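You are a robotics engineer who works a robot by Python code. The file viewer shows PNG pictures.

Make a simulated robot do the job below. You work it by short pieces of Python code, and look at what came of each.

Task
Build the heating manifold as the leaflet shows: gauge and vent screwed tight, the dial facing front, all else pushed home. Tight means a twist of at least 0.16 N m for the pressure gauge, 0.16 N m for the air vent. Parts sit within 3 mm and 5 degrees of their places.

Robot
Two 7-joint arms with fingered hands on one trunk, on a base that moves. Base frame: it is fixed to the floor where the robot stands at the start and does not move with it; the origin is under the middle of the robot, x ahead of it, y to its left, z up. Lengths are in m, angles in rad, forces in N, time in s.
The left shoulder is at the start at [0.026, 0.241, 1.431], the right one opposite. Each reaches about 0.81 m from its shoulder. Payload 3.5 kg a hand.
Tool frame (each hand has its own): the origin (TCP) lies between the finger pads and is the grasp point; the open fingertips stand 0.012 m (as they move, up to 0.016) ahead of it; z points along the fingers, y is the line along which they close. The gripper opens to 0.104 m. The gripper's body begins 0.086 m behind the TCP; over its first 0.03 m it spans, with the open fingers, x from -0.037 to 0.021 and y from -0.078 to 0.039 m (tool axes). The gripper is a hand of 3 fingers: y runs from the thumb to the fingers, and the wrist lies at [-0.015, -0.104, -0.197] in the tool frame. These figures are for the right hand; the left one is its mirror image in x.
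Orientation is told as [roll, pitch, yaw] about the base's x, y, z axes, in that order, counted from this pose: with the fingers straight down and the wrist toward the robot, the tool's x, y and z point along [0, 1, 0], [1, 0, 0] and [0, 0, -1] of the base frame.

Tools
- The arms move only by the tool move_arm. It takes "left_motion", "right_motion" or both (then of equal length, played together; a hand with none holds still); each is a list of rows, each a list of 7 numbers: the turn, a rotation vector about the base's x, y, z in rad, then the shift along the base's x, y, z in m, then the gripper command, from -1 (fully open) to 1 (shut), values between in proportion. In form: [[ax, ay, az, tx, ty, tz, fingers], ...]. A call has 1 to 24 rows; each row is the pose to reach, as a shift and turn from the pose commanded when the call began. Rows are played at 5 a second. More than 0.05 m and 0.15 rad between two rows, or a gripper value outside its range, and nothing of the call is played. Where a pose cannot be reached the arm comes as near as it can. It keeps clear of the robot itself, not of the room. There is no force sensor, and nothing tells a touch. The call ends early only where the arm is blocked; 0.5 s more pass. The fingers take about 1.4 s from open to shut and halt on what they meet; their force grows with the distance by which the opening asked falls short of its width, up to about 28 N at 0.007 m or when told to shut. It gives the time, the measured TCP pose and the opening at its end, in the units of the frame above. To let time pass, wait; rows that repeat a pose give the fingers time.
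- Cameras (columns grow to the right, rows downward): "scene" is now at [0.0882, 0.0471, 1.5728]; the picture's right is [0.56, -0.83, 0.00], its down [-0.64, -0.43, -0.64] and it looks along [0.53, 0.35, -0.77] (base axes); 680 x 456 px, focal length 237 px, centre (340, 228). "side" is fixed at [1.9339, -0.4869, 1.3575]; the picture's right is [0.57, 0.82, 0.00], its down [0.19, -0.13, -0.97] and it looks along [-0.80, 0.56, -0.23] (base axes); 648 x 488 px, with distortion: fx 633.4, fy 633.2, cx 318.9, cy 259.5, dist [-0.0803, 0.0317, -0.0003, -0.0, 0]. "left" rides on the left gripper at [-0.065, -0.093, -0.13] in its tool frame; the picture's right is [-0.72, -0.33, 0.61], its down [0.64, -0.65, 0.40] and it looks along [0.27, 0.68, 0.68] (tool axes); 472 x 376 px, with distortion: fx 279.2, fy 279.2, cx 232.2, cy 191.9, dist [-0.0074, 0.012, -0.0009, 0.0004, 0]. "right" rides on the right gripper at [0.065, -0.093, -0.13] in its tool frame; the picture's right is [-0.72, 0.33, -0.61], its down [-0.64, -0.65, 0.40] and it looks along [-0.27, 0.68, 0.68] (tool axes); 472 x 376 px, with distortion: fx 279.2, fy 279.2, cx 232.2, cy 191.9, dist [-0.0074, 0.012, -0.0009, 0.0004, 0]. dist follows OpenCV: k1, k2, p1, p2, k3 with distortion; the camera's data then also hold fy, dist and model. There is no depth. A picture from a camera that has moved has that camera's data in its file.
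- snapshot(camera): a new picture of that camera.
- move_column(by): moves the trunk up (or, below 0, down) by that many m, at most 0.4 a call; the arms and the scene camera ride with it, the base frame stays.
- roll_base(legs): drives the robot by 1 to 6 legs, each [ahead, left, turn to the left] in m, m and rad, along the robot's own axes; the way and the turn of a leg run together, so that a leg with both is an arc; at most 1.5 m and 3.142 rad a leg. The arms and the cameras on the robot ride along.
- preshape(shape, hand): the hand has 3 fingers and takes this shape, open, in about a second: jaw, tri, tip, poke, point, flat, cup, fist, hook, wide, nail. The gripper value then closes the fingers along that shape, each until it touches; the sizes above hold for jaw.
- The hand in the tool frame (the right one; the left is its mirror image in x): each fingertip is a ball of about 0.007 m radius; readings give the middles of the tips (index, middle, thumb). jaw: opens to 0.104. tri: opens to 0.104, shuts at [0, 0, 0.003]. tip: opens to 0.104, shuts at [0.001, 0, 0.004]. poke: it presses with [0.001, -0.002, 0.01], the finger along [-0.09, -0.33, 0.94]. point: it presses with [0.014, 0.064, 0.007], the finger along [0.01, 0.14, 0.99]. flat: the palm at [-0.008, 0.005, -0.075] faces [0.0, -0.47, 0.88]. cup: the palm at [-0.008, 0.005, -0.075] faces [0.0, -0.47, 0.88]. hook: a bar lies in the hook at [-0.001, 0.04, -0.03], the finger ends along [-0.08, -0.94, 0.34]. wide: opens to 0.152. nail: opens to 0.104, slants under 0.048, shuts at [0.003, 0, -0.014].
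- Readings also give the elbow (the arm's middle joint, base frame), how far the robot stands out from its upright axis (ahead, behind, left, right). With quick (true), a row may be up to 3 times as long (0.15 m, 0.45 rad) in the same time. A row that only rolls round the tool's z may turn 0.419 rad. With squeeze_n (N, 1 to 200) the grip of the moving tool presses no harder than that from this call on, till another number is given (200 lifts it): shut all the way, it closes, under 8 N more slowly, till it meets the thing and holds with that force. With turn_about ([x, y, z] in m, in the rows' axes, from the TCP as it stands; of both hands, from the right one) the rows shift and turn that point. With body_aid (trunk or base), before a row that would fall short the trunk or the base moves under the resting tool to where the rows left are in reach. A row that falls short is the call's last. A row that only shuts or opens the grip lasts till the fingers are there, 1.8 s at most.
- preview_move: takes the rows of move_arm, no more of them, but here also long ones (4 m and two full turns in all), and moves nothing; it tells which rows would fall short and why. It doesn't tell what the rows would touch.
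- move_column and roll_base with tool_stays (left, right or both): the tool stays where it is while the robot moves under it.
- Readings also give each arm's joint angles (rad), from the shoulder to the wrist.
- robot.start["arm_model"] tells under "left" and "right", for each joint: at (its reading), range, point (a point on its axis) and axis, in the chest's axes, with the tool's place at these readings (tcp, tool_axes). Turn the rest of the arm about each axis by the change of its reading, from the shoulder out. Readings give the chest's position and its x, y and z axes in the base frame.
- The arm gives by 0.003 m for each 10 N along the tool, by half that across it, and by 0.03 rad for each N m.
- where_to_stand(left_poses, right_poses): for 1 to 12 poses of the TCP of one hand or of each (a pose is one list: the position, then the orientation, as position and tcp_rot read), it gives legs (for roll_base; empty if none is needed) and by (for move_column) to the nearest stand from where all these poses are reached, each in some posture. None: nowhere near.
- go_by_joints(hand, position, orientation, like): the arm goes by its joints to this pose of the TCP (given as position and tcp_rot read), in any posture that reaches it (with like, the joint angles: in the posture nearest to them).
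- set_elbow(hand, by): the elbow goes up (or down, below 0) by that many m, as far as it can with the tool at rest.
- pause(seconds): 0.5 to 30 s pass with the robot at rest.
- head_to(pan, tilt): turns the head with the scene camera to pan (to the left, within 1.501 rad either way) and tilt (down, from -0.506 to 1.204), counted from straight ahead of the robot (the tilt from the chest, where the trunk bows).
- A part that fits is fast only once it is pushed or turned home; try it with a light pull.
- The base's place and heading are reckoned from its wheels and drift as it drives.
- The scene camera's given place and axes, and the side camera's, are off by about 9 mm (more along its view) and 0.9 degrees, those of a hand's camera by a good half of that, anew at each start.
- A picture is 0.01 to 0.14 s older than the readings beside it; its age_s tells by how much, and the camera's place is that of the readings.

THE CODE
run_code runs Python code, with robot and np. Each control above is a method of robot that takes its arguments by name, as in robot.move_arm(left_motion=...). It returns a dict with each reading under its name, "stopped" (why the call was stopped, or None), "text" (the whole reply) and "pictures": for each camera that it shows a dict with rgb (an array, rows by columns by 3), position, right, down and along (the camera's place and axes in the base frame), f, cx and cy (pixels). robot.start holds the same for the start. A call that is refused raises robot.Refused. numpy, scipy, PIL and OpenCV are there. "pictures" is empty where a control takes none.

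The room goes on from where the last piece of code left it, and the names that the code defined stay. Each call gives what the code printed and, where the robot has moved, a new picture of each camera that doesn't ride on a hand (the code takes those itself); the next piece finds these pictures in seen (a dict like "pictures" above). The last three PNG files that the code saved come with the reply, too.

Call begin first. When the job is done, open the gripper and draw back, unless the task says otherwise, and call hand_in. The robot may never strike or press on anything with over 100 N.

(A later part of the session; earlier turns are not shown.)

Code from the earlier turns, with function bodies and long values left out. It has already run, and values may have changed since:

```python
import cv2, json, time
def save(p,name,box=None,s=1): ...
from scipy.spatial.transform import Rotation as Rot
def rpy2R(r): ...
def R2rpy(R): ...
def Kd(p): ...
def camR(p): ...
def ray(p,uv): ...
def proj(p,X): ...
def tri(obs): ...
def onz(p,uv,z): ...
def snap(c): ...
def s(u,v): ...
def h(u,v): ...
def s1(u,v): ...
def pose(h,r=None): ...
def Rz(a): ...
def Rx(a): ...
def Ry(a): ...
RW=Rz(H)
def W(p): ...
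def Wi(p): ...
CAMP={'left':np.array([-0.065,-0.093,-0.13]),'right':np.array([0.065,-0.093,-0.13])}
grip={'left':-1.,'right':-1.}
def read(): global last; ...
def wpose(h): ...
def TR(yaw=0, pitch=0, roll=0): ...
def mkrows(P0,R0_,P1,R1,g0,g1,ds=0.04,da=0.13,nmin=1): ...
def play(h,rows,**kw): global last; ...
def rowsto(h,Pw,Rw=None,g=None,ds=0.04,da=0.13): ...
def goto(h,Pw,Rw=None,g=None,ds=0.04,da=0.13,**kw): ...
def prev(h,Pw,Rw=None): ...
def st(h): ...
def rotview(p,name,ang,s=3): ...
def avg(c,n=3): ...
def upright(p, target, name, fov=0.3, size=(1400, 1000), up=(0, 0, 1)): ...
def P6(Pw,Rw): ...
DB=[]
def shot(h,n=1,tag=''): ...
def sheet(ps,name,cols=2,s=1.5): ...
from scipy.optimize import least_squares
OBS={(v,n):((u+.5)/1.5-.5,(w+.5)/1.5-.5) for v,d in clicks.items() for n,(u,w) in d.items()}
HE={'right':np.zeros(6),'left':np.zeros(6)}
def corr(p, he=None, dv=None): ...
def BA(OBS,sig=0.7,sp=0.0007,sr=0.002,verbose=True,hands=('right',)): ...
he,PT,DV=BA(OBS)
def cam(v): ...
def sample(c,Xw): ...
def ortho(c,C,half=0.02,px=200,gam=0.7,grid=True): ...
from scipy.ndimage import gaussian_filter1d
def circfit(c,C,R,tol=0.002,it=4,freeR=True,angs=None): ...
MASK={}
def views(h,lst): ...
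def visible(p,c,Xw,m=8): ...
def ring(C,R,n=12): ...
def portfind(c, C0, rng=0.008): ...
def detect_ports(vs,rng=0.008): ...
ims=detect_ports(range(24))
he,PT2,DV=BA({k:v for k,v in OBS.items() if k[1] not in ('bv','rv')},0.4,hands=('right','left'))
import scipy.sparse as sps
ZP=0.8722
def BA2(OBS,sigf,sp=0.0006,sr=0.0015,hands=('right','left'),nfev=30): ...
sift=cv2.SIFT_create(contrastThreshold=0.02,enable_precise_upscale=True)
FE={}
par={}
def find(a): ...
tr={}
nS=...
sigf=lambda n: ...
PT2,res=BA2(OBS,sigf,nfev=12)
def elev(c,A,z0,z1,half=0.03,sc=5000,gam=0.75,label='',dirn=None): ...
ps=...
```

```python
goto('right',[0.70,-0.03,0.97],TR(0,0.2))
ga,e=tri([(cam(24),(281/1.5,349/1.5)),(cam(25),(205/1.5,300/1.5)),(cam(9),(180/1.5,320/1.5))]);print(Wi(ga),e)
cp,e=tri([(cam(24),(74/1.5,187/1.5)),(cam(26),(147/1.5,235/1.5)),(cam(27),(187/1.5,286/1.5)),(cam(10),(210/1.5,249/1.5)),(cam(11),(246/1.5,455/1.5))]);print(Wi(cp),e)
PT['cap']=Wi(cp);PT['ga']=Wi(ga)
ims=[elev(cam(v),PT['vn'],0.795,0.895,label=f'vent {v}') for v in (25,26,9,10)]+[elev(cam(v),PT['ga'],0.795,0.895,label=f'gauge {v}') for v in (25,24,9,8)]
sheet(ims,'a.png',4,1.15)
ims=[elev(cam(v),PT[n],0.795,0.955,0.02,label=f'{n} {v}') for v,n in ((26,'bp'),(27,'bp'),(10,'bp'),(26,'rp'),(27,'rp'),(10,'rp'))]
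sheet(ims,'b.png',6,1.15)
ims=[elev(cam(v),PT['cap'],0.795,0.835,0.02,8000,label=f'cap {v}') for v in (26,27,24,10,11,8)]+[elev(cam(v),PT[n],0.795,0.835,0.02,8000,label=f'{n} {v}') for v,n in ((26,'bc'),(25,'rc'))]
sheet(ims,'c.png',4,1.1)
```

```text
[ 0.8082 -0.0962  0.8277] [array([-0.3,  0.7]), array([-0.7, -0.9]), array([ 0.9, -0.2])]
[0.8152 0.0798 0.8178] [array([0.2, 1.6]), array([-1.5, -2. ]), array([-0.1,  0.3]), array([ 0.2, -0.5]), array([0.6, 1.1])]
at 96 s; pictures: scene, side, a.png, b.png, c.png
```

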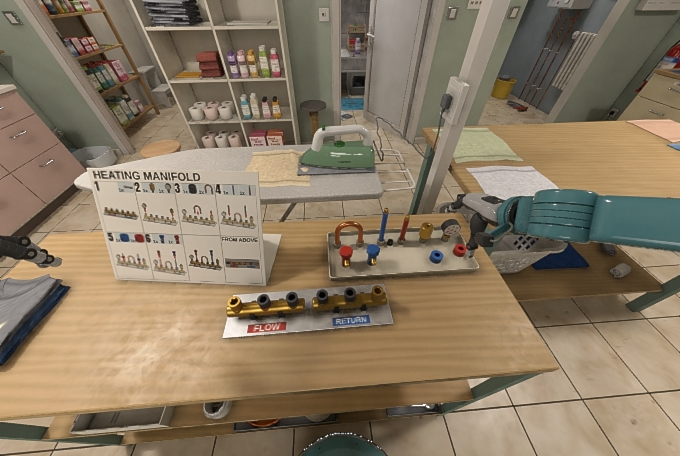

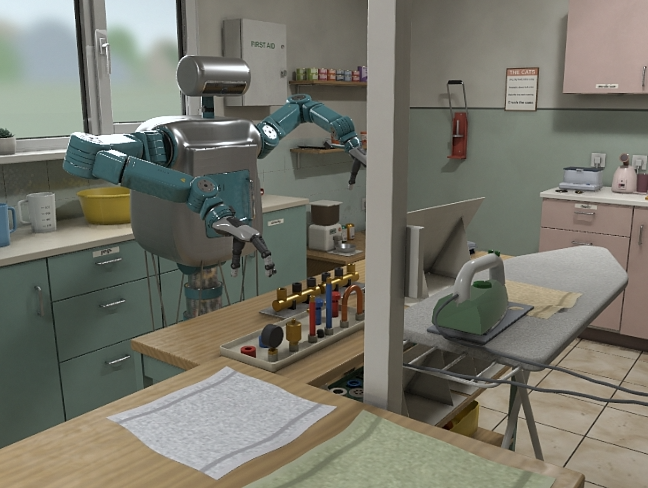

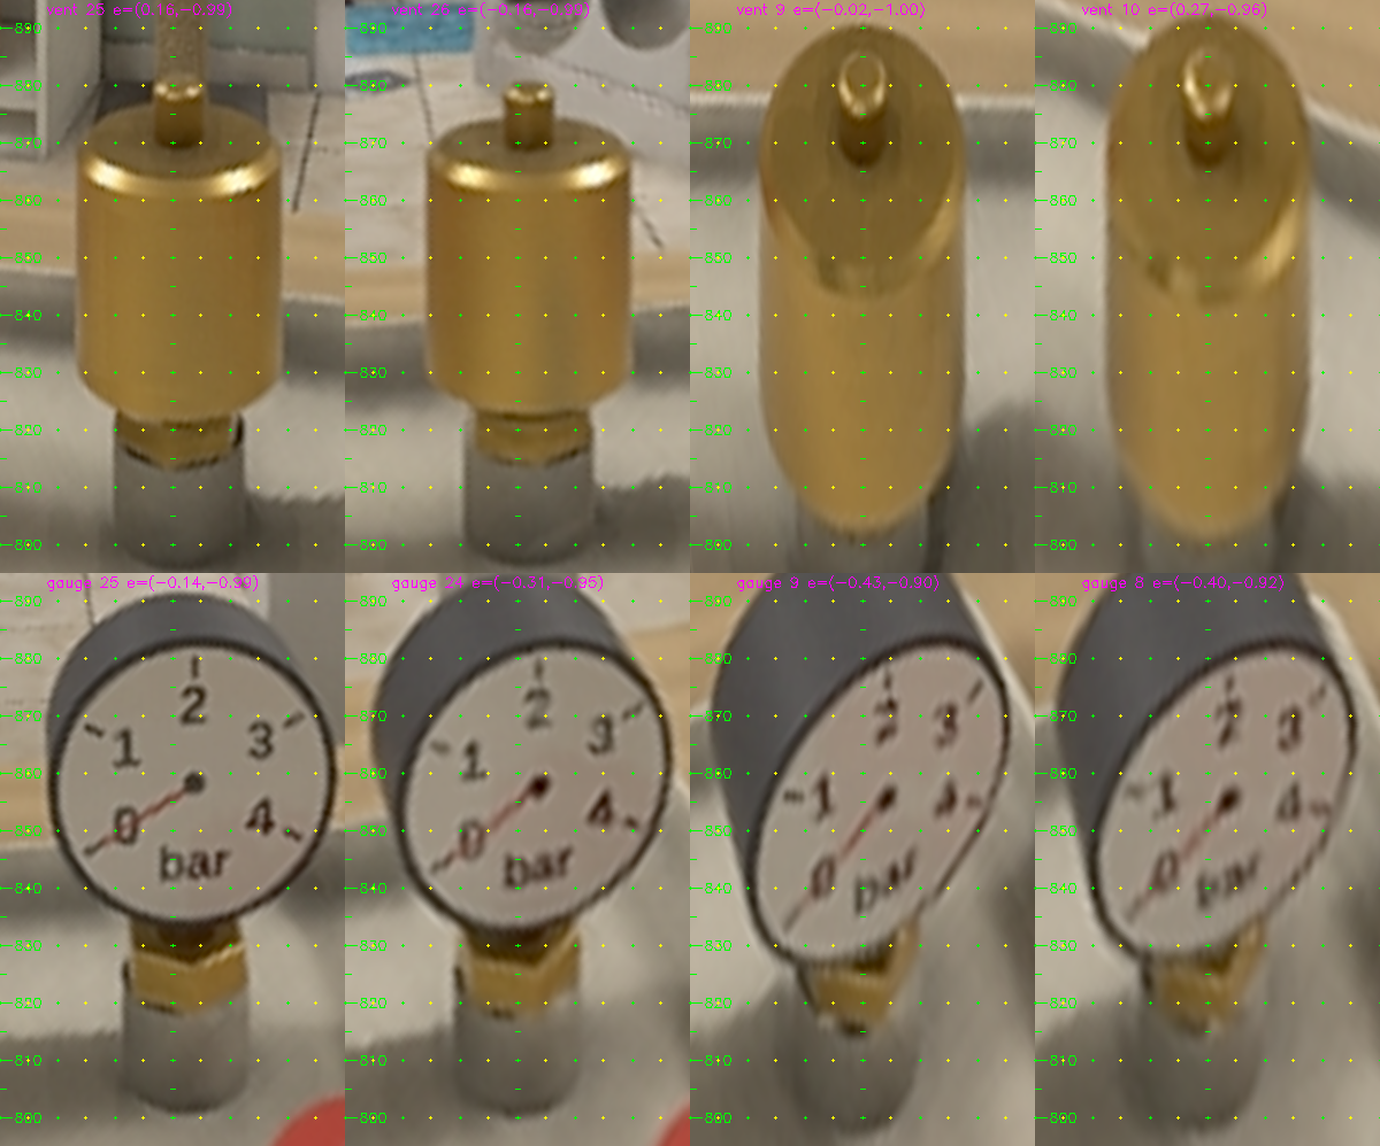

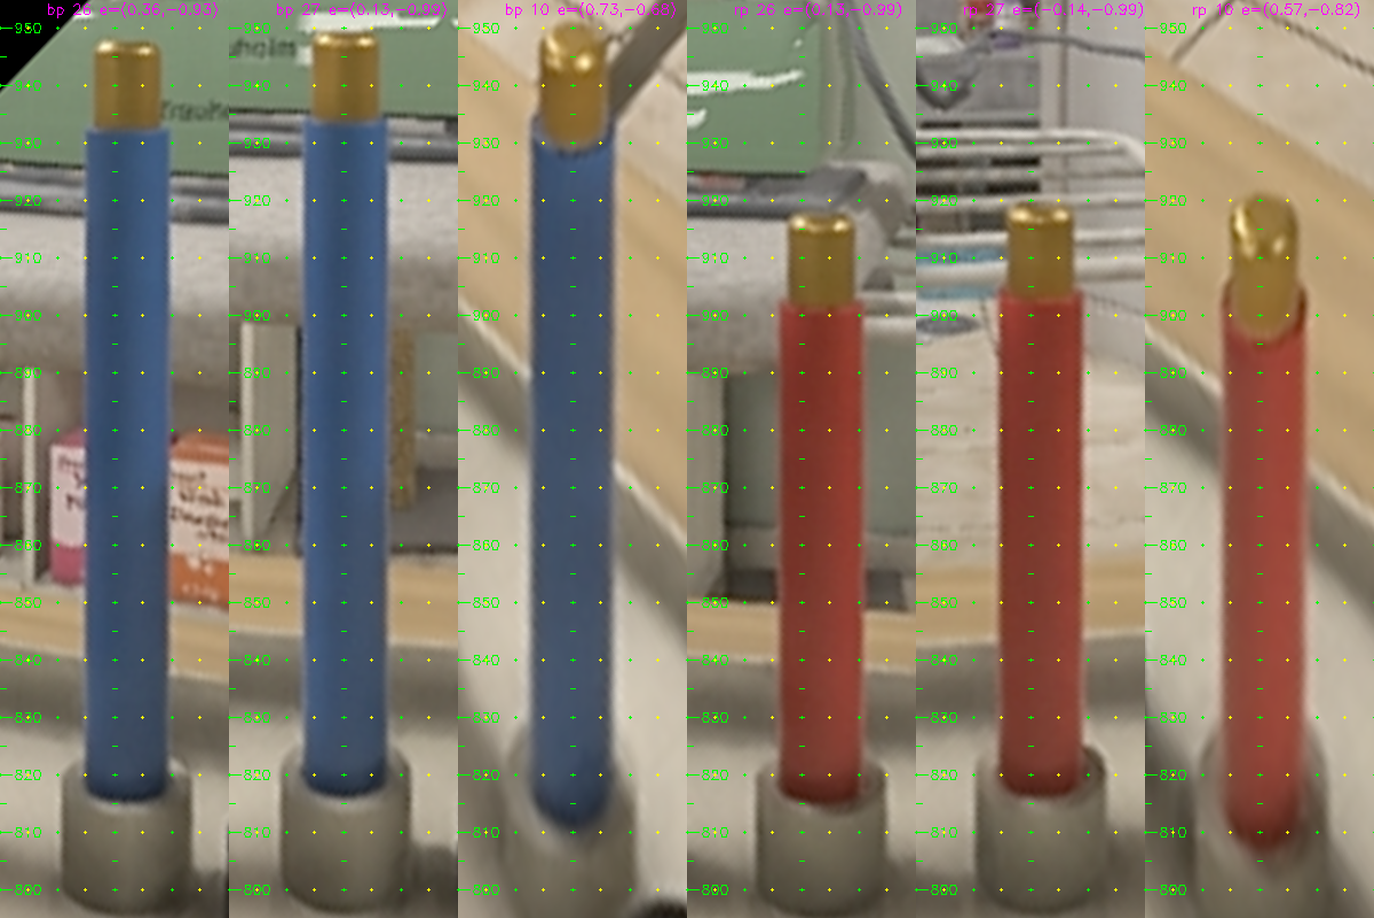

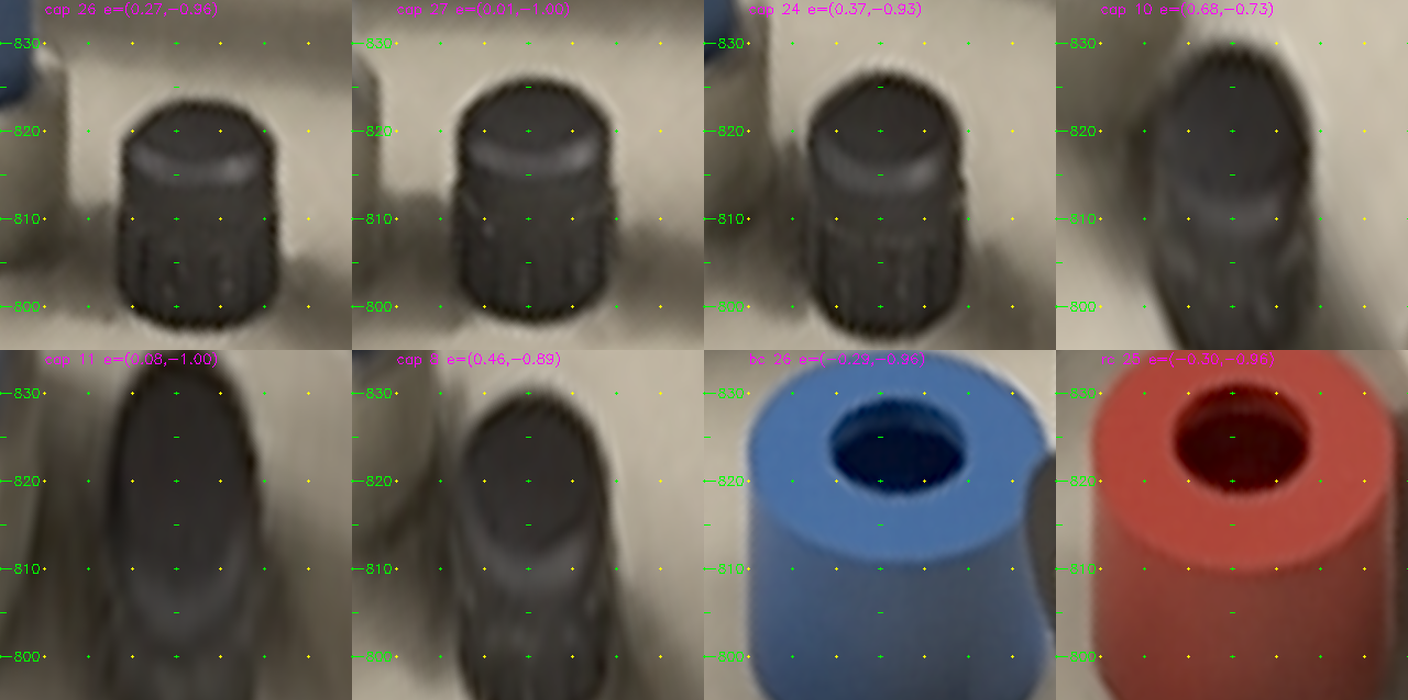

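```python
def setg(h,g,n=1,**kw):
    return play(h,[[0,0,0,0,0,0,g]]*n,**kw)
goto('right',[0.62,0.10,1.02],TR(0))
print(prev('left',[0.58,0.36,0.98],TR(-1.15,0.55)))
goto('left',[0.58,0.55,1.0],TR(-0.8,0.3)); goto('left',[0.58,0.36,0.98],TR(-1.15,0.55)); st('left')
ims=[];TIPS={}
for shp in ('jaw','tri','tip'):
    last=robot.preshape(shape=shp,hand='right'); grip['right']=-1
    for g in (-1,-0.3,0.3,0.65):
        setg('right',g); read()
        print(shp,g,last['right_grip_width'],last['right_fingertips']); TIPS[shp,g]=np.array(last['right_fingertips'])
        if g in(-0.3,0.65):
            p=shot('left'); ims.append(upright(corr(p),[0.61,0.10,1.07],None,0.22,(450,450))['rgb'])
    setg('right',-1)
sheet(ims,'a.png',3,1)
```

```text
every row is in reach
left fingertips at the last pose, as now bent (base frame): [[0.457, 0.489, 1.009], [0.47, 0.5, 1.008], [0.392, 0.566, 0.949]]
left [0.5843 0.3608 0.9771] rpy [ 0.002 -0.541 -1.152] w 0.104 q [0.67, 0.981, -0.967, 2.197, 1.248, -0.454, -0.267] elb [0.3553 0.7683 1.0911] chest [0.2215 0.2897 1.2426]
jaw -1 0.1039 [[0.0058, 0.0577, 0.0032], [-0.0113, 0.0585, 0.004], [0.0, -0.0585, 0.0026]]
jaw -0.3 0.0689 [[0.0065, 0.0399, 0.0039], [-0.0106, 0.0408, 0.0043], [-0.0003, -0.0413, 0.0026]]
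jaw 0.3 0.0346 [[0.0058, 0.0253, 0.0039], [-0.0111, 0.0251, 0.0043], [-0.0008, -0.0256, 0.0027]]
jaw 0.65 0.019 [[0.006, 0.0161, 0.0031], [-0.0119, 0.0171, 0.0036], [-0.0002, -0.0162, 0.0024]]
tri -1 0.097 [[0.008, 0.0571, 0.0031], [-0.009, 0.0582, 0.0039], [0.0008, -0.059, 0.0014]]
tri -0.3 0.0675 [[0.0091, 0.0396, 0.0054], [-0.0089, 0.0414, 0.0045], [0.0001, -0.0409, 0.0029]]
tri 0.3 0.0351 [[0.0096, 0.0243, 0.0038], [-0.0093, 0.025, 0.0037], [0.0002, -0.0262, 0.0034]]
tri 0.65 0.0175 [[0.009, 0.0163, 0.0043], [-0.0083, 0.0155, 0.0038], [-0.0003, -0.0169, 0.0036]]
tip -1 0.0938 [[-0.0001, 0.0581, 0.002], [-0.0085, -0.004, -0.0464], [-0.0002, -0.059, 0.0026]]
tip -0.3 0.07 [[0.0, 0.04, 0.0041], [-0.0085, -0.004, -0.0464], [-0.0004, -0.0421, 0.0033]]
tip 0.3 0.0341 [[-0.0001, 0.0253, 0.0046], [-0.0085, -0.004, -0.0464], [-0.0003, -0.0257, 0.0026]]
tip 0.65 0.0158 [[-0.0005, 0.0154, 0.0037], [-0.0085, -0.004, -0.0464], [-0.0002, -0.0173, 0.0028]]
at 139 s; pictures: scene, side, a.png
```

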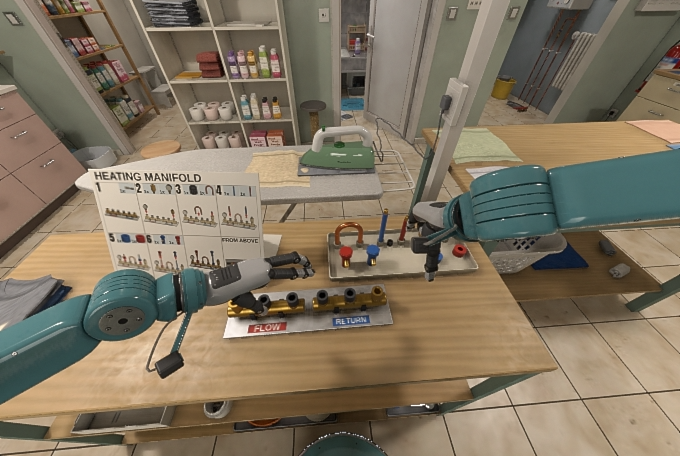

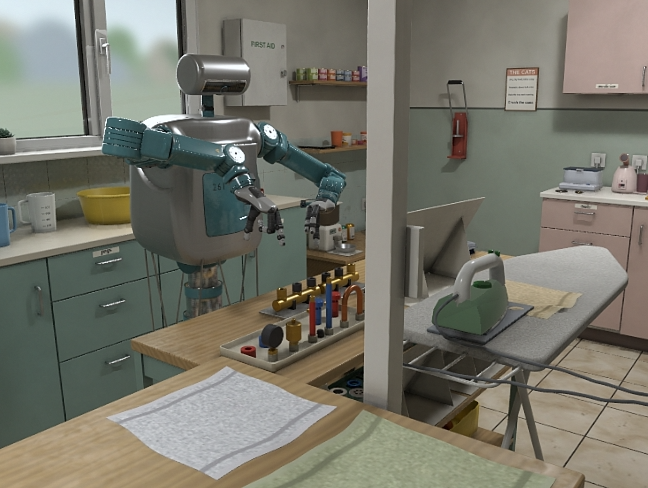

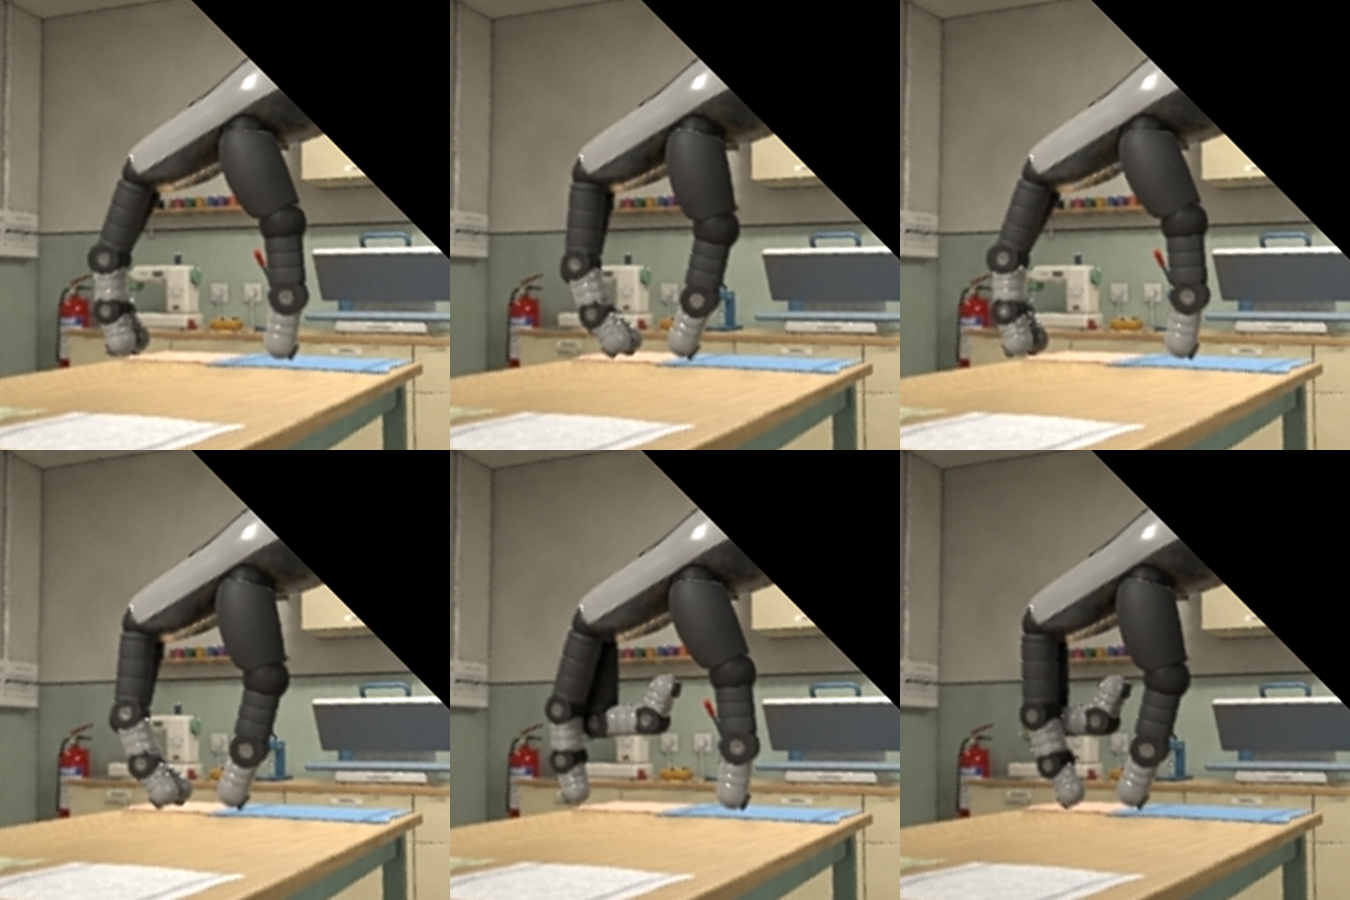

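```python
last=robot.preshape(shape='tri',hand='right'); grip['right']=-1
goto('left',[0.56,0.60,1.03],TR(-0.8,0.3))
CR=np.array([[-0.7186,-0.6417,-0.2681],[0.3276,-0.6524,0.6834],[-0.6134,0.4032,0.679]]);u_,s_,v_=np.linalg.svd(CR);CR=u_@v_
CAMR={'right':CR,'left':np.diag([-1,1,1])@CR@np.diag([1,-1,-1])@np.diag([-1,-1,-1])}
CAMR['left']=np.array([[-0.7186,0.6417,0.2681],[-0.3276,-0.6524,0.6834],[0.6134,0.4032,0.679]]);u_,s_,v_=np.linalg.svd(CAMR['left']);CAMR['left']=u_@v_
for h in ('right','left'):
    ps=[p for p in DB if p['hand']==h]
    o=np.array([p['R'].T@(p['position']-p['P']) for p in ps]); a=np.array([Rot.from_matrix(p['R'].T@camR(p)@CAMR[h].T).as_rotvec() for p in ps])
    print(h,o.mean(0),o.std(0),a.mean(0),a.std(0))
    CAMR[h]=Rot.from_rotvec(a.mean(0)).as_matrix()@CAMR[h]; CAMP[h]=o.mean(0)
def camtcp(p,h):
    R=camR(p)@CAMR[h].T; return Wi(p['position']-R@CAMP[h]),RW.T@R
for k in range(8):
    d=[0.01,0,0] if k%2==0 else [-0.01,0,0]
    play('right',[[0,0,0]+list(W(d))+[-1]]); a=wpose('right'); read(); b=wpose('right'); c=camtcp(snap('right'),'right')
    print(a[0],b[0],c[0],R2rpy(b[1]),R2rpy(c[1]))
```

```text
right [ 0.0648 -0.0932 -0.1298] [0.0009 0.0008 0.001 ] [-0.0012  0.0004  0.0009] [0.0012 0.0013 0.001 ]
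left [-0.0658 -0.0928 -0.1296] [0.0009 0.0004 0.0011] [-0.0009 -0.0005 -0.0016] [0.0012 0.0011 0.0012]
[0.6315 0.103  1.0189] [0.631  0.1028 1.0188] [0.6327 0.1016 1.0175] [-0.002  0.    -0.001] [-0.0047  0.0002 -0.0016]
[0.6219 0.102  1.0186] [0.6217 0.102  1.0188] [0.6215 0.1024 1.0181] [-0.002  0.    -0.001] [-0.0033 -0.0009 -0.001 ]
[0.6293 0.102  1.016 ] [0.6293 0.1019 1.0161] [0.6293 0.102  1.0162] [-0.002  0.    -0.001] [-0.005  -0.0001 -0.0009]
[0.622  0.1017 1.0187] [0.6224 0.1016 1.0185] [0.6217 0.1022 1.0183] [-0.006 -0.001 -0.001] [-0.0034 -0.0002 -0.0033]
[0.632  0.1012 1.0169] [0.6317 0.1011 1.0171] [0.6296 0.1013 1.0174] [-0.002  0.    -0.003] [-0.0046  0.0002 -0.0008]
[0.6192 0.1021 1.0166] [0.6192 0.1019 1.0165] [0.621  0.1014 1.0171] [-0.004  0.001 -0.001] [-0.0032 -0.0007 -0.0009]
[0.6282 0.1023 1.0181] [0.6295 0.1009 1.0179] [0.6293 0.1013 1.018 ] [-0.004  0.001 -0.001] [-0.0047  0.0016 -0.0011]
[0.6204 0.0999 1.019 ] [0.6209 0.1002 1.0185] [0.6205 0.1014 1.0194] [-0.004  0.001 -0.001] [-0.0031  0.0014 -0.0005]
at 156 s; pictures: scene, side
```

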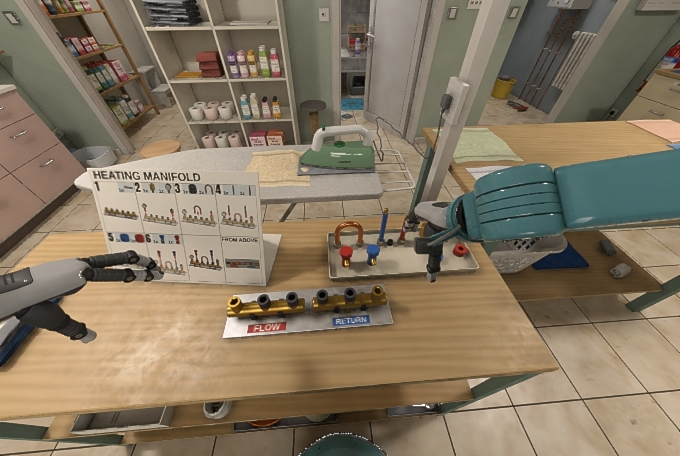

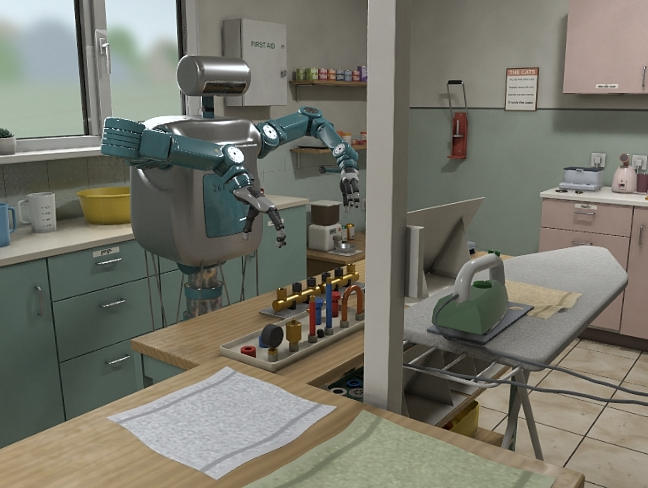

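```python
def feats(p,mask=True):
    g=cv2.cvtColor(p['rgb'],cv2.COLOR_RGB2GRAY); kp,de=sift.detectAndCompute(g,MASK[p['hand']] if mask else None)
    de=np.sqrt(de/de.sum(1,keepdims=True)); pts=np.array([k.pt for k in kp]); return pts,de,np.array([k.size for k in kp])
def movable(Xw):
    return ((0.72<Xw[0]<0.86) and (-0.15<Xw[1]<0.32) and 0.80<Xw[2]<0.96) or ((0.6<Xw[0]<0.65) and (0.13<Xw[1]<0.53) and 0.82<Xw[2]<1.1)
def buildmap(vs):
    global MAPX,MAPD
    for k in [k for k in OBS if k[1][0]=='s']: del OBS[k]
    for v in vs:
        pts,de,sz=(FE[v][0],FE[v][1],FE[v][4]) if v in FE else feats(DB[v]); c=cam(v)
        n=cv2.undistortPoints(pts[:,None],*Kd(c))[:,0]; D=np.c_[n,np.ones(len(n))]@camR(c).T; D/=np.linalg.norm(D,axis=1,keepdims=True)
        FE[v]=(pts,de,D,np.array(c['position']),sz)
    par.clear()
    for ia,a in enumerate(vs):
        for b in vs[ia+1:]:
            pa,da,Da,oa,sa=FE[a];pb,db,Db,ob,sb=FE[b]
            if np.linalg.norm(oa-ob)<0.02: continue
            d=np.sqrt(np.maximum(2-2*da@db.T,0)); j=d.argmin(1); s2=np.sort(d,1)
            for i in np.where((s2[:,0]<0.78*s2[:,1])&(d.argmin(0)[j]==np.arange(len(j)))&(sa<7)&(sb[j]<7))[0]:
                nn=np.cross(ob-oa,Da[i]);nn/=np.linalg.norm(nn)
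                if abs(nn@Db[j[i]])<0.006: par[find((a,i))]=find((b,j[i]))
    tr={}
    for k in list(par): tr.setdefault(find(k),[]).append(k)
    nS=0;TD={}
    for t in tr.values():
        if len(t)<2 or len({v for v,i in t})<len(t): continue
        X,e=tri([(cam(v),FE[v][0][i]) for v,i in t])
        if np.abs(e).max()>2 or any(not 0.1<(X-FE[v][3])@FE[v][2][i]<5 for v,i in t) or movable(Wi(X)): continue
        for v,i in t: OBS[v,f's{nS}']=tuple(FE[v][0][i])
        TD[f's{nS}']=t; nS+=1
    PT2,res=BA2(OBS,sigf,nfev=10)
    MAPX=[];MAPD=[];MAPC=[]
    for n,t in TD.items():
        if max(res[v,n] for v,i in t)>2.5: continue
        X=W(PT2[n]);A=sum((np.eye(3)-np.outer(FE[v][2][i],FE[v][2][i]))/(0.4/279*np.linalg.norm(X-FE[v][3]))**2 for v,i in t)
        Cv=np.linalg.inv(A+np.eye(3)*1e-2)
        for v,i in t: MAPX.append(X);MAPD.append(FE[v][1][i]);MAPC.append(Cv)
    globals()['MAPC']=np.array(MAPC);MAPX=np.array(MAPX);MAPD=np.array(MAPD); print('map',nS,len(MAPX))
    return {k:v for k,v in PT2.items() if k[0]!='s'}
FREE={1,2,3,4,5,6}
def reg(p,verbose=False,ports=True):
    c0=corr(p); pts,de,sz=feats(p)
    infr=(MAPX-c0['position'])@c0['along']>0.6*np.linalg.norm(MAPX-c0['position'],axis=1)
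    X=MAPX[infr];Dm=MAPD[infr];Cm=MAPC[infr];uv=proj(c0,X)
    dp=np.linalg.norm(pts[:,None]-uv[None],axis=-1); dd=np.sqrt(np.maximum(2-2*de@Dm.T,0))+(dp>6)*9
    j=dd.argmin(1);ok=(dd.min(1)<0.42)&(sz<7)
    Xs=list(X[j[ok]]);us=list(pts[ok]);Wt=[]
    Rc=camR(c0)
    for x,Cv in zip(Xs,Cm[j[ok]]):
        xc=(x-c0['position'])@Rc; J=279/xc[2]*np.array([[1,0,-xc[0]/xc[2]],[0,1,-xc[1]/xc[2]]])@Rc.T
        Wt.append(np.linalg.cholesky(np.linalg.inv(J@Cv@J.T+np.eye(2)*0.45**2)).T)
    npo=0
    if ports:
        for i in FREE:
            C0=PT[f'P{i}']
            if not visible(p,c0,ring(C0,0.012),2): continue
            C,R,q=portfind(c0,C0,0.004)
            if q>0.82 and abs(R-0.0135)<0.0005: Xs.append(W(C0));us.append(proj(c0,W(C)));Wt.append(np.eye(2)/0.2);npo+=1
    pw=1/np.r_[[0.0007]*3,[0.0015]*3]
    if len(Xs)==0: DV[p['id']]=np.zeros(6); return cam(p)
    Xs=np.array(Xs);us=np.array(us);Wt=np.array(Wt)
    f=lambda dv:np.r_[np.einsum('kij,kj->ki',Wt,np.atleast_2d(proj(corr(p,None,dv),Xs))-us).ravel(),dv*pw]
    s_=least_squares(f,np.zeros(6),loss='soft_l1',x_scale=0.001); s_=least_squares(f,s_.x,loss='cauchy',f_scale=2,x_scale=0.001)
    DV[p['id']]=s_.x
    if verbose: print('reg',p['id'],p['hand'],'n',len(Xs),'ports',npo,'dv',s_.x*1000,'sd',np.sqrt(np.diag(np.linalg.inv(s_.jac.T@s_.jac)))*1000)
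    return cam(p)
def toolpose(p):
    # tool pose (work frame) from registered camera
    h=p['hand'];dv=DV.get(p['id'],np.zeros(6));c=cam(p)
    R=camR(c)@Rot.from_rotvec(HE[h][3:]).as_matrix().T; o=c['position']-R@HE[h][:3]
    Rt=R@CAMR[h].T; return Wi(o-Rt@CAMP[h]),RW.T@Rt
def look(h,n=2,verbose=False):
    p=shot(h,n); reg(p,verbose); p['TP'],p['TR']=toolpose(p); return p
def rel(h,d=(0,0,0),rv=(0,0,0),g=None,ds=0.04,da=0.13,nmin=1,**kw):
    d=W(d);rv=W(rv);n=max(nmin,int(np.ceil(np.linalg.norm(d)/ds-1e-9)),int(np.ceil(np.linalg.norm(rv)/da-1e-9)))
    g=grip[h] if g is None else g
    return play(h,[list(rv*k/n)+list(d*k/n)+[g] for k in range(1,n+1)],**kw)
def fine(h,Pw,Rw,tol=0.0005,it=3,verbose=True):
    for k in range(it+1):
        read(); p=look(h); d=np.array(Pw)-p['TP']; rv=Rot.from_matrix(Rw@p['TR'].T).as_rotvec()
        if verbose: print('fine err',d*1000,rv*1000)
        if (np.linalg.norm(d)<tol and np.linalg.norm(rv)<0.004) or k==it: return p
        if np.linalg.norm(d)>0.012: print('large error, not correcting'); return p
        rel(h,d,rv)
CAMP['right']=np.array([0.065,-0.093,-0.13]);CAMP['left']=np.array([-0.065,-0.093,-0.13])
for v in range(24,28): pass
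OBS[24,'vn']=(254/1.5,240/1.5);OBS[25,'vn']=(156/1.5,149/1.5);OBS[26,'vn']=(342/1.5,287/1.5)
for k in [(24,'vn'),(25,'vn'),(26,'vn')]: del OBS[k]
PT.update(buildmap(list(range(28))))
for n in PT: print(n,PT[n])
for v in (24,25,26,27): print(DV[v]*1000)
goto('right',[0.70,0.0,1.02],TR(0)); goto('right',[0.8157,-0.0275,0.93],TR(0),g=-0.3)
p=fine('right',[0.8157,-0.0275,0.93],TR(0)); reg(p,True); st('right')
save(p,'a.png',None,2)
```

```text
it 9 K 2689 he [[ 0.0046  0.0013  0.0013  0.001  -0.0001 -0.0061]
 [ 0.0004  0.0007 -0.0043  0.0031  0.003   0.0169]] 
sd [0.0004 0.0004 0.0005 0.0009 0.0009 0.0008 0.0005 0.0004 0.0005 0.001  0.0009 0.001 ] median res 0.4164034263213835 dv rms [0.0004 0.0005 0.0006 0.0011 0.0008 0.0009]
map 899 2343
BL [0.6743 0.5211 0.8309]
BR [0.6777 0.1305 0.8044]
FL [0.5762 0.5313 0.8047]
FR [0.5695 0.132  0.8059]
P1 [0.629  0.4955 0.8716]
P2 [0.6278 0.4305 0.8719]
P3 [0.6267 0.3655 0.872 ]
P4 [0.6254 0.2956 0.8722]
P5 [0.6242 0.2307 0.8722]
P6 [0.623  0.1659 0.8725]
bc [ 0.7448 -0.04    0.8237]
bp [0.8213 0.1088 0.9465]
bv [0.7525 0.1519 0.8642]
rc [ 0.7605 -0.1191  0.8239]
rp [0.8202 0.0448 0.916 ]
rv [0.7532 0.2266 0.8639]
vn [ 0.8169 -0.0267  0.8799]
cap [0.8152 0.0798 0.8178]
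ga [ 0.8082 -0.0962  0.8277]
[-0.0419 -0.3398 -0.2045 -0.7869 -1.2512  0.4828]
[-0.3677 -0.0802 -0.0247  0.4711 -0.4886 -0.5528]
[-0.4842  0.6831  0.4892  0.9923 -0.8459  1.4186]
[ 0.1903 -0.0291 -0.1557 -1.6881  0.4096 -0.243 ]
fine err [2.8787 3.6733 3.0358] [ 5.8921 -3.3567 -1.4794]
fine err [-0.2476 -0.7568  0.4837] [-3.8232  6.6084 -0.019 ]
fine err [-0.75   -0.2289 -1.123 ] [-3.0566 -2.9781 -0.8803]
fine err [-1.2193  0.1747  0.5157] [ 6.0933 -3.4194  8.4458]
reg 37 right n 18 ports 0 dv [-0.3489  0.5255 -0.298  -0.4311 -0.1927  0.6624] sd [0.616  0.5137 0.4482 1.2691 0.6826 0.7836]
right [ 0.8169 -0.0273  0.9313] rpy [-0.004  0.003 -0.01 ] w 0.0665 q [1.695, 0.775, -2.011, 1.323, 1.182, -0.66, 0.855] elb [ 0.4732 -0.1418  1.2329] chest [0.2218 0.2903 1.2426]
at 164 s; pictures: scene, side, a.png
```

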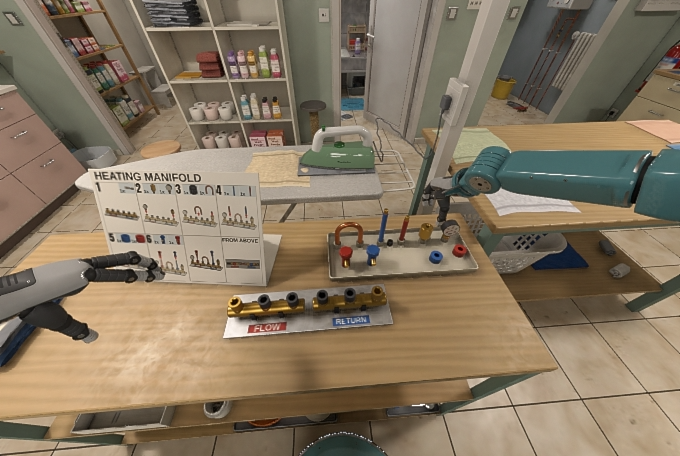

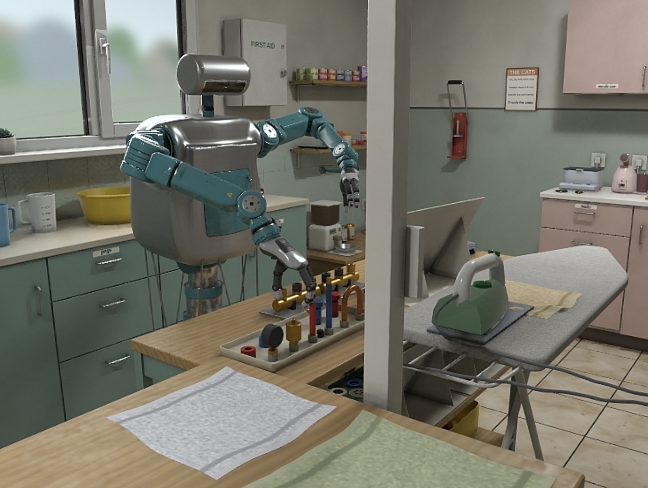

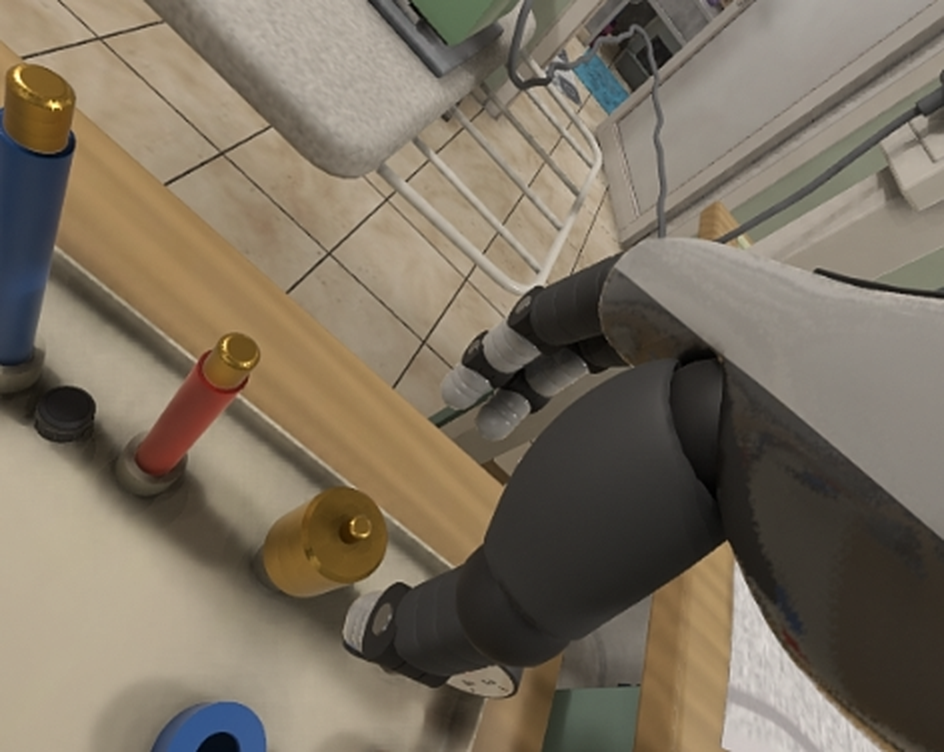

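```python
def sil(c,A,R,z0,z1,rng=0.004,axis=(0,0,1),sides=(1,1)):
    # lateral offset of a cylinder's outline; A=(n,t[,z]) on the axis. returns e, offset, half width, strength
    ax=np.array(axis,float);ax/=np.linalg.norm(ax)
    A=np.array([A[0],A[1],A[2] if len(A)>2 else (z0+z1)/2]); M=A+ax*((z0+z1)/2-A[2])/ax[2]
    o=Wi(c['position']); d=M-o; d-=ax*(d@ax); D=np.linalg.norm(d); d/=D; e=np.cross(d,ax)
    Re=R/np.sqrt(1-(R/D)**2)
    us=np.arange(-R-rng-0.002,R+rng+0.002,0.0001);zs=np.linspace(-(z1-z0)/2,(z1-z0)/2,24)
    X=M+us[None,:,None]*e+zs[:,None,None]*ax
    I=np.sqrt(np.clip(sample(c,X),0,255)); G=np.linalg.norm(gaussian_filter1d(I,3,axis=1,order=1),axis=-1)
    G=np.sqrt(G).mean(0)**2
    offs=np.arange(-rng,rng,0.00005);best=None
    for dr in np.arange(-0.0005,0.00051,0.0001):
        s_=sides[0]*np.sqrt(np.interp(offs-Re-dr,us,G))+sides[1]*np.sqrt(np.interp(offs+Re+dr,us,G)); k=s_.argmax()
        if best is None or s_[k]>best[0]: best=(s_[k],offs[k],dr)
    return e,best[1],R+best[2],best[0],M
def axfit(vs,A,R,z0,z1,verbose=True,rng=0.004):
    Aq=[];b=[]
    for v in vs:
        e,o,r_,s_,M=sil(cam(v),A[:2],R,z0,z1,rng); Aq.append(e[:2]);b.append(o)
        if verbose: print('  ',v if isinstance(v,int) else v['id'],e[:2],round(o*1000,2),round(r_*1000,2),round(s_,2))
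    Aq=np.array(Aq);b=np.array(b); x=np.linalg.lstsq(np.r_[Aq,np.eye(2)*0.1],np.r_[b,0,0],rcond=None)[0]
    if verbose: print('res',(Aq@x-b)*1000)
    return np.array(A[:2])+x
AX={}
AX['vent']=axfit([8,9,10,24,25,26,37],PT['vn'],0.0175,0.835,0.862);print('vent',AX['vent'])
AX['bp']=axfit([0,6,7,8,10,11,26,27],PT['bp'],0.007,0.89,0.925);print('bp top',AX['bp'])
print('bp low',axfit([0,6,7,8,10,11,26,27],PT['bp'],0.007,0.83,0.86,False))
AX['rp']=axfit([7,8,10,24,26,27,37],PT['rp'],0.007,0.87,0.897);print('rp top',AX['rp'])
print('rp low',axfit([7,8,10,24,26,27,37],PT['rp'],0.007,0.83,0.86,False))
AX['cap']=axfit([7,8,10,11,24,26,27,37],PT['cap'],0.009,0.806,0.816);print('cap',AX['cap'])
AX['ga']=axfit([8,9,24,25],[0.814,-0.098],0.011,0.805,0.82);print('gauge cup',AX['ga'])
```

```text
8 [-0.0469 -0.9989] -0.1 17.5 1.1
   9 [-0.0162 -0.9999] -0.1 17.7 1.22
   10 [ 0.2703 -0.9628] 0.1 17.6 1.14
   24 [-0.0367 -0.9993] 0.2 17.8 0.88
   25 [ 0.1627 -0.9867] 0.95 17.9 1.13
   26 [-0.1597 -0.9872] 0.75 17.7 1.26
   37 [-0.5595 -0.8289] 0.75 17.8 1.11
res [ 0.4651  0.4479  0.0723  0.1594 -0.7083 -0.3248 -0.151 ]
vent [ 0.8163 -0.027 ]
   0 [-0.1709 -0.9853] 0.7 7.1 1.36
   6 [-0.5746 -0.8184] 1.2 7.1 1.11
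   7 [-0.0053 -1.    ] 0.7 7.1 1.23
   8 [ 0.5501 -0.8351] 0.3 7.3 1.48
   10 [ 0.7298 -0.6837] 0.1 7.2 1.5
   11 [ 0.2475 -0.9689] 0.4 7.1 1.17
   26 [ 0.3584 -0.9336] 1.0 7.2 1.35
   27 [ 0.1275 -0.9918] 0.5 7.3 1.36
res [ 0.1636 -0.2253  0.0765  0.0187 -0.0053  0.2021 -0.4911  0.1912]
bp top [0.8207 0.108 ]
bp low [0.8205 0.108 ]
   7 [-0.2987 -0.9543] 1.7 7.0 1.2
   8 [ 0.3116 -0.9502] 1.2 7.1 1.29
   10 [ 0.5719 -0.8203] 0.9 7.0 1.15
   24 [ 0.2417 -0.9704] 1.5 7.2 1.56
   26 [ 0.1271 -0.9919] 2.2 7.0 1.13
   27 [-0.1373 -0.9905] 2.0 7.2 1.7
   37 [ 0.1106 -0.9939] 2.45 7.0 1.14
res [ 0.3884  0.3535  0.1794  0.1525 -0.4072  0.0184 -0.6392]
rp top [0.8193 0.0429]
rp low [0.8188 0.0429]
   7 [-0.1468 -0.9892] 0.8 9.0 0.65
   8 [ 0.4644 -0.8856] 0.8 9.4 1.07
   10 [ 0.6813 -0.732 ] 0.5 9.2 1.04
   11 [ 0.0833 -0.9965] 3.2 8.8 0.6
   24 [ 0.3685 -0.9296] 1.2 8.8 1.2
   26 [ 0.2645 -0.9644] 1.3 9.0 1.68
   27 [ 0.0079 -1.    ] 1.1 9.2 1.4
   37 [ 0.4552 -0.8904] 1.85 9.4 1.21
res [ 0.8222  0.4195  0.3917 -1.6561  0.1266  0.1222  0.4788 -0.6194]
cap [0.8148 0.0782]
   8 [-0.3977 -0.9175] -0.25 11.2 0.71
   9 [-0.4279 -0.9038] -0.1 11.3 0.63
   24 [-0.3126 -0.9499] 0.5 11.2 0.92
   25 [-0.1436 -0.9896] 1.5 11.3 1.05
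res [ 0.2633 -0.0514 -0.034  -0.1847]
gauge cup [ 0.8186 -0.1   ]
at 164 s; pictures: none, as the robot has not moved
```

```python
def settle(h,Pw,Rw,tol=0.001):
    # one averaged correction
    read(); p=look(h); P2,R2=wpose(h); P=(2*p['TP']+P2)/3
    d=np.array(Pw)-P; rv=(2*Rot.from_matrix(Rw@p['TR'].T).as_rotvec()+Rot.from_matrix(Rw@R2.T).as_rotvec())/3
    print('err mm',d*1000,'mrad',rv*1000)
    if np.linalg.norm(d)>0.012: print('LARGE'); return p
    if np.linalg.norm(d)>tol or np.linalg.norm(rv)>0.009:
        rel(h,d,rv*0.7); read(); p=look(h); print('  now',(np.array(Pw)-p['TP'])*1000,Rot.from_matrix(Rw@p['TR'].T).as_rotvec()*1000)
    return p
Pg=np.array([0.8155,-0.0273,0.857])
goto('right',Pg+[0,0,0.025],TR(0),ds=0.02); settle('right',Pg+[0,0,0.025],TR(0))
rel('right',[0,0,-0.025],ds=0.012); p0=settle('right',Pg,TR(0))
setg('right',1,squeeze_n=15); read(); p1=look('right'); print(last['right_grip_width'],last['right_fingertips'],p1['TP'],R2rpy(p1['TR']))
sheet([p0,p1],'a.png',2,1.5)
```

```text
err mm [-0.3787 -0.2844  2.2556] mrad [ 3.9048  4.4387 -1.2857]
  now [ 0.7849 -1.2063  1.0114] [-0.3815  0.5153 -1.5999]
err mm [ 0.7024 -0.3243 -0.603 ] mrad [-1.318  -0.2715 -1.7181]
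0.0304 [[0.0088, 0.0223, 0.0038], [-0.0088, 0.0216, 0.0038], [0.0004, -0.0239, 0.0034]] [ 0.815  -0.027   0.8582] [ 0.0015 -0.0008  0.0024]
at 172 s; pictures: scene, side, a.png
```

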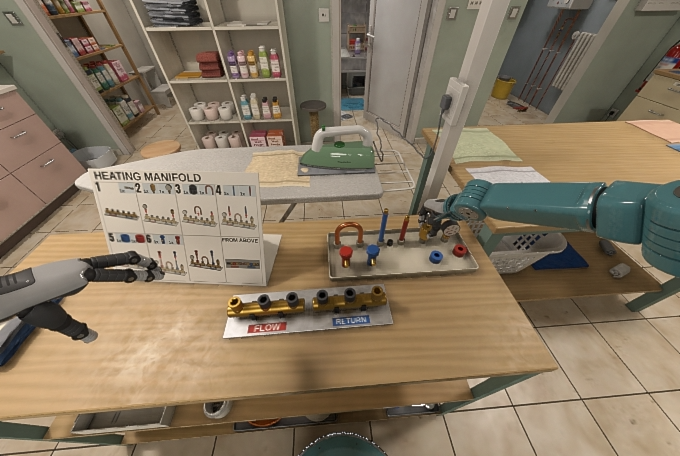

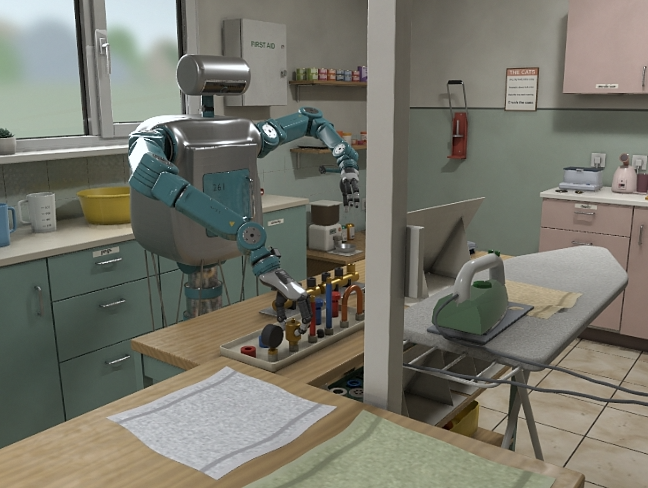

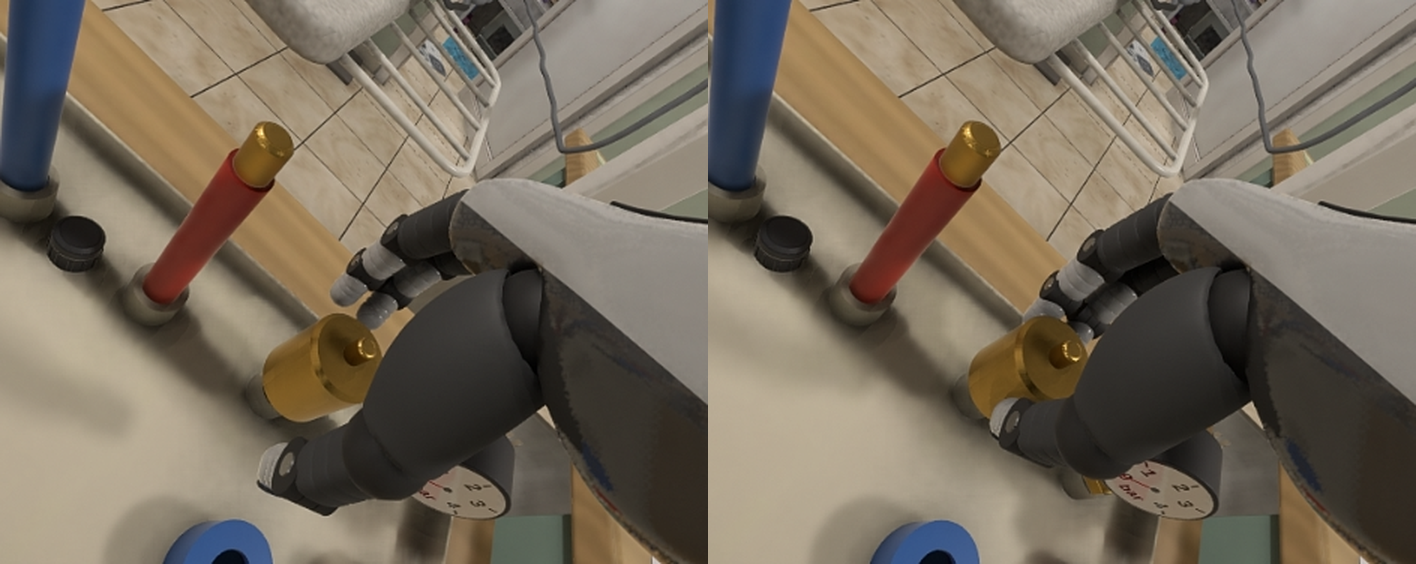

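```python
G_vent=p1
rel('right',[0,0,0.03],ds=0.008); p2=look('right'); print(last['right_grip_width'])
rel('right',[0,0,0.09],ds=0.03)
goto('right',[0.70,0.02,0.98],TR(0.3)); goto('right',[0.6225,0.166,0.975],TR(0.6)); st('right')
read(); p3=look('right',2,True)
sheet([p2,p3],'a.png',2,1.5)
for y in (1.6,2.0,2.3,-0.4,-0.7,-1.0): print(y,prev('right',[0.6225,0.166,0.93],TR(y))[:200].split('\n')[0])
```

```text
0.0293
right [0.6246 0.1694 0.9766] rpy [0.002 0.002 0.602] w 0.0292 q [1.791, 0.829, -1.969, 2.192, 0.881, -0.86, 1.047] elb [ 0.4645 -0.1537  1.2574] chest [0.2208 0.2908 1.245 ]
reg 43 right n 137 ports 4 dv [-0.6605 -0.5779  0.0546 -0.6668 -1.3624 -0.2095] sd [0.1715 0.1964 0.2552 0.7225 0.4982 0.2206]
1.6 every row is in reach
2.0 every row is in reach
2.3 every row is in reach
-0.4 every row is in reach
-0.7 every row is in reach
-1.0 every row is in reach
at 178 s; pictures: scene, side, a.png
```

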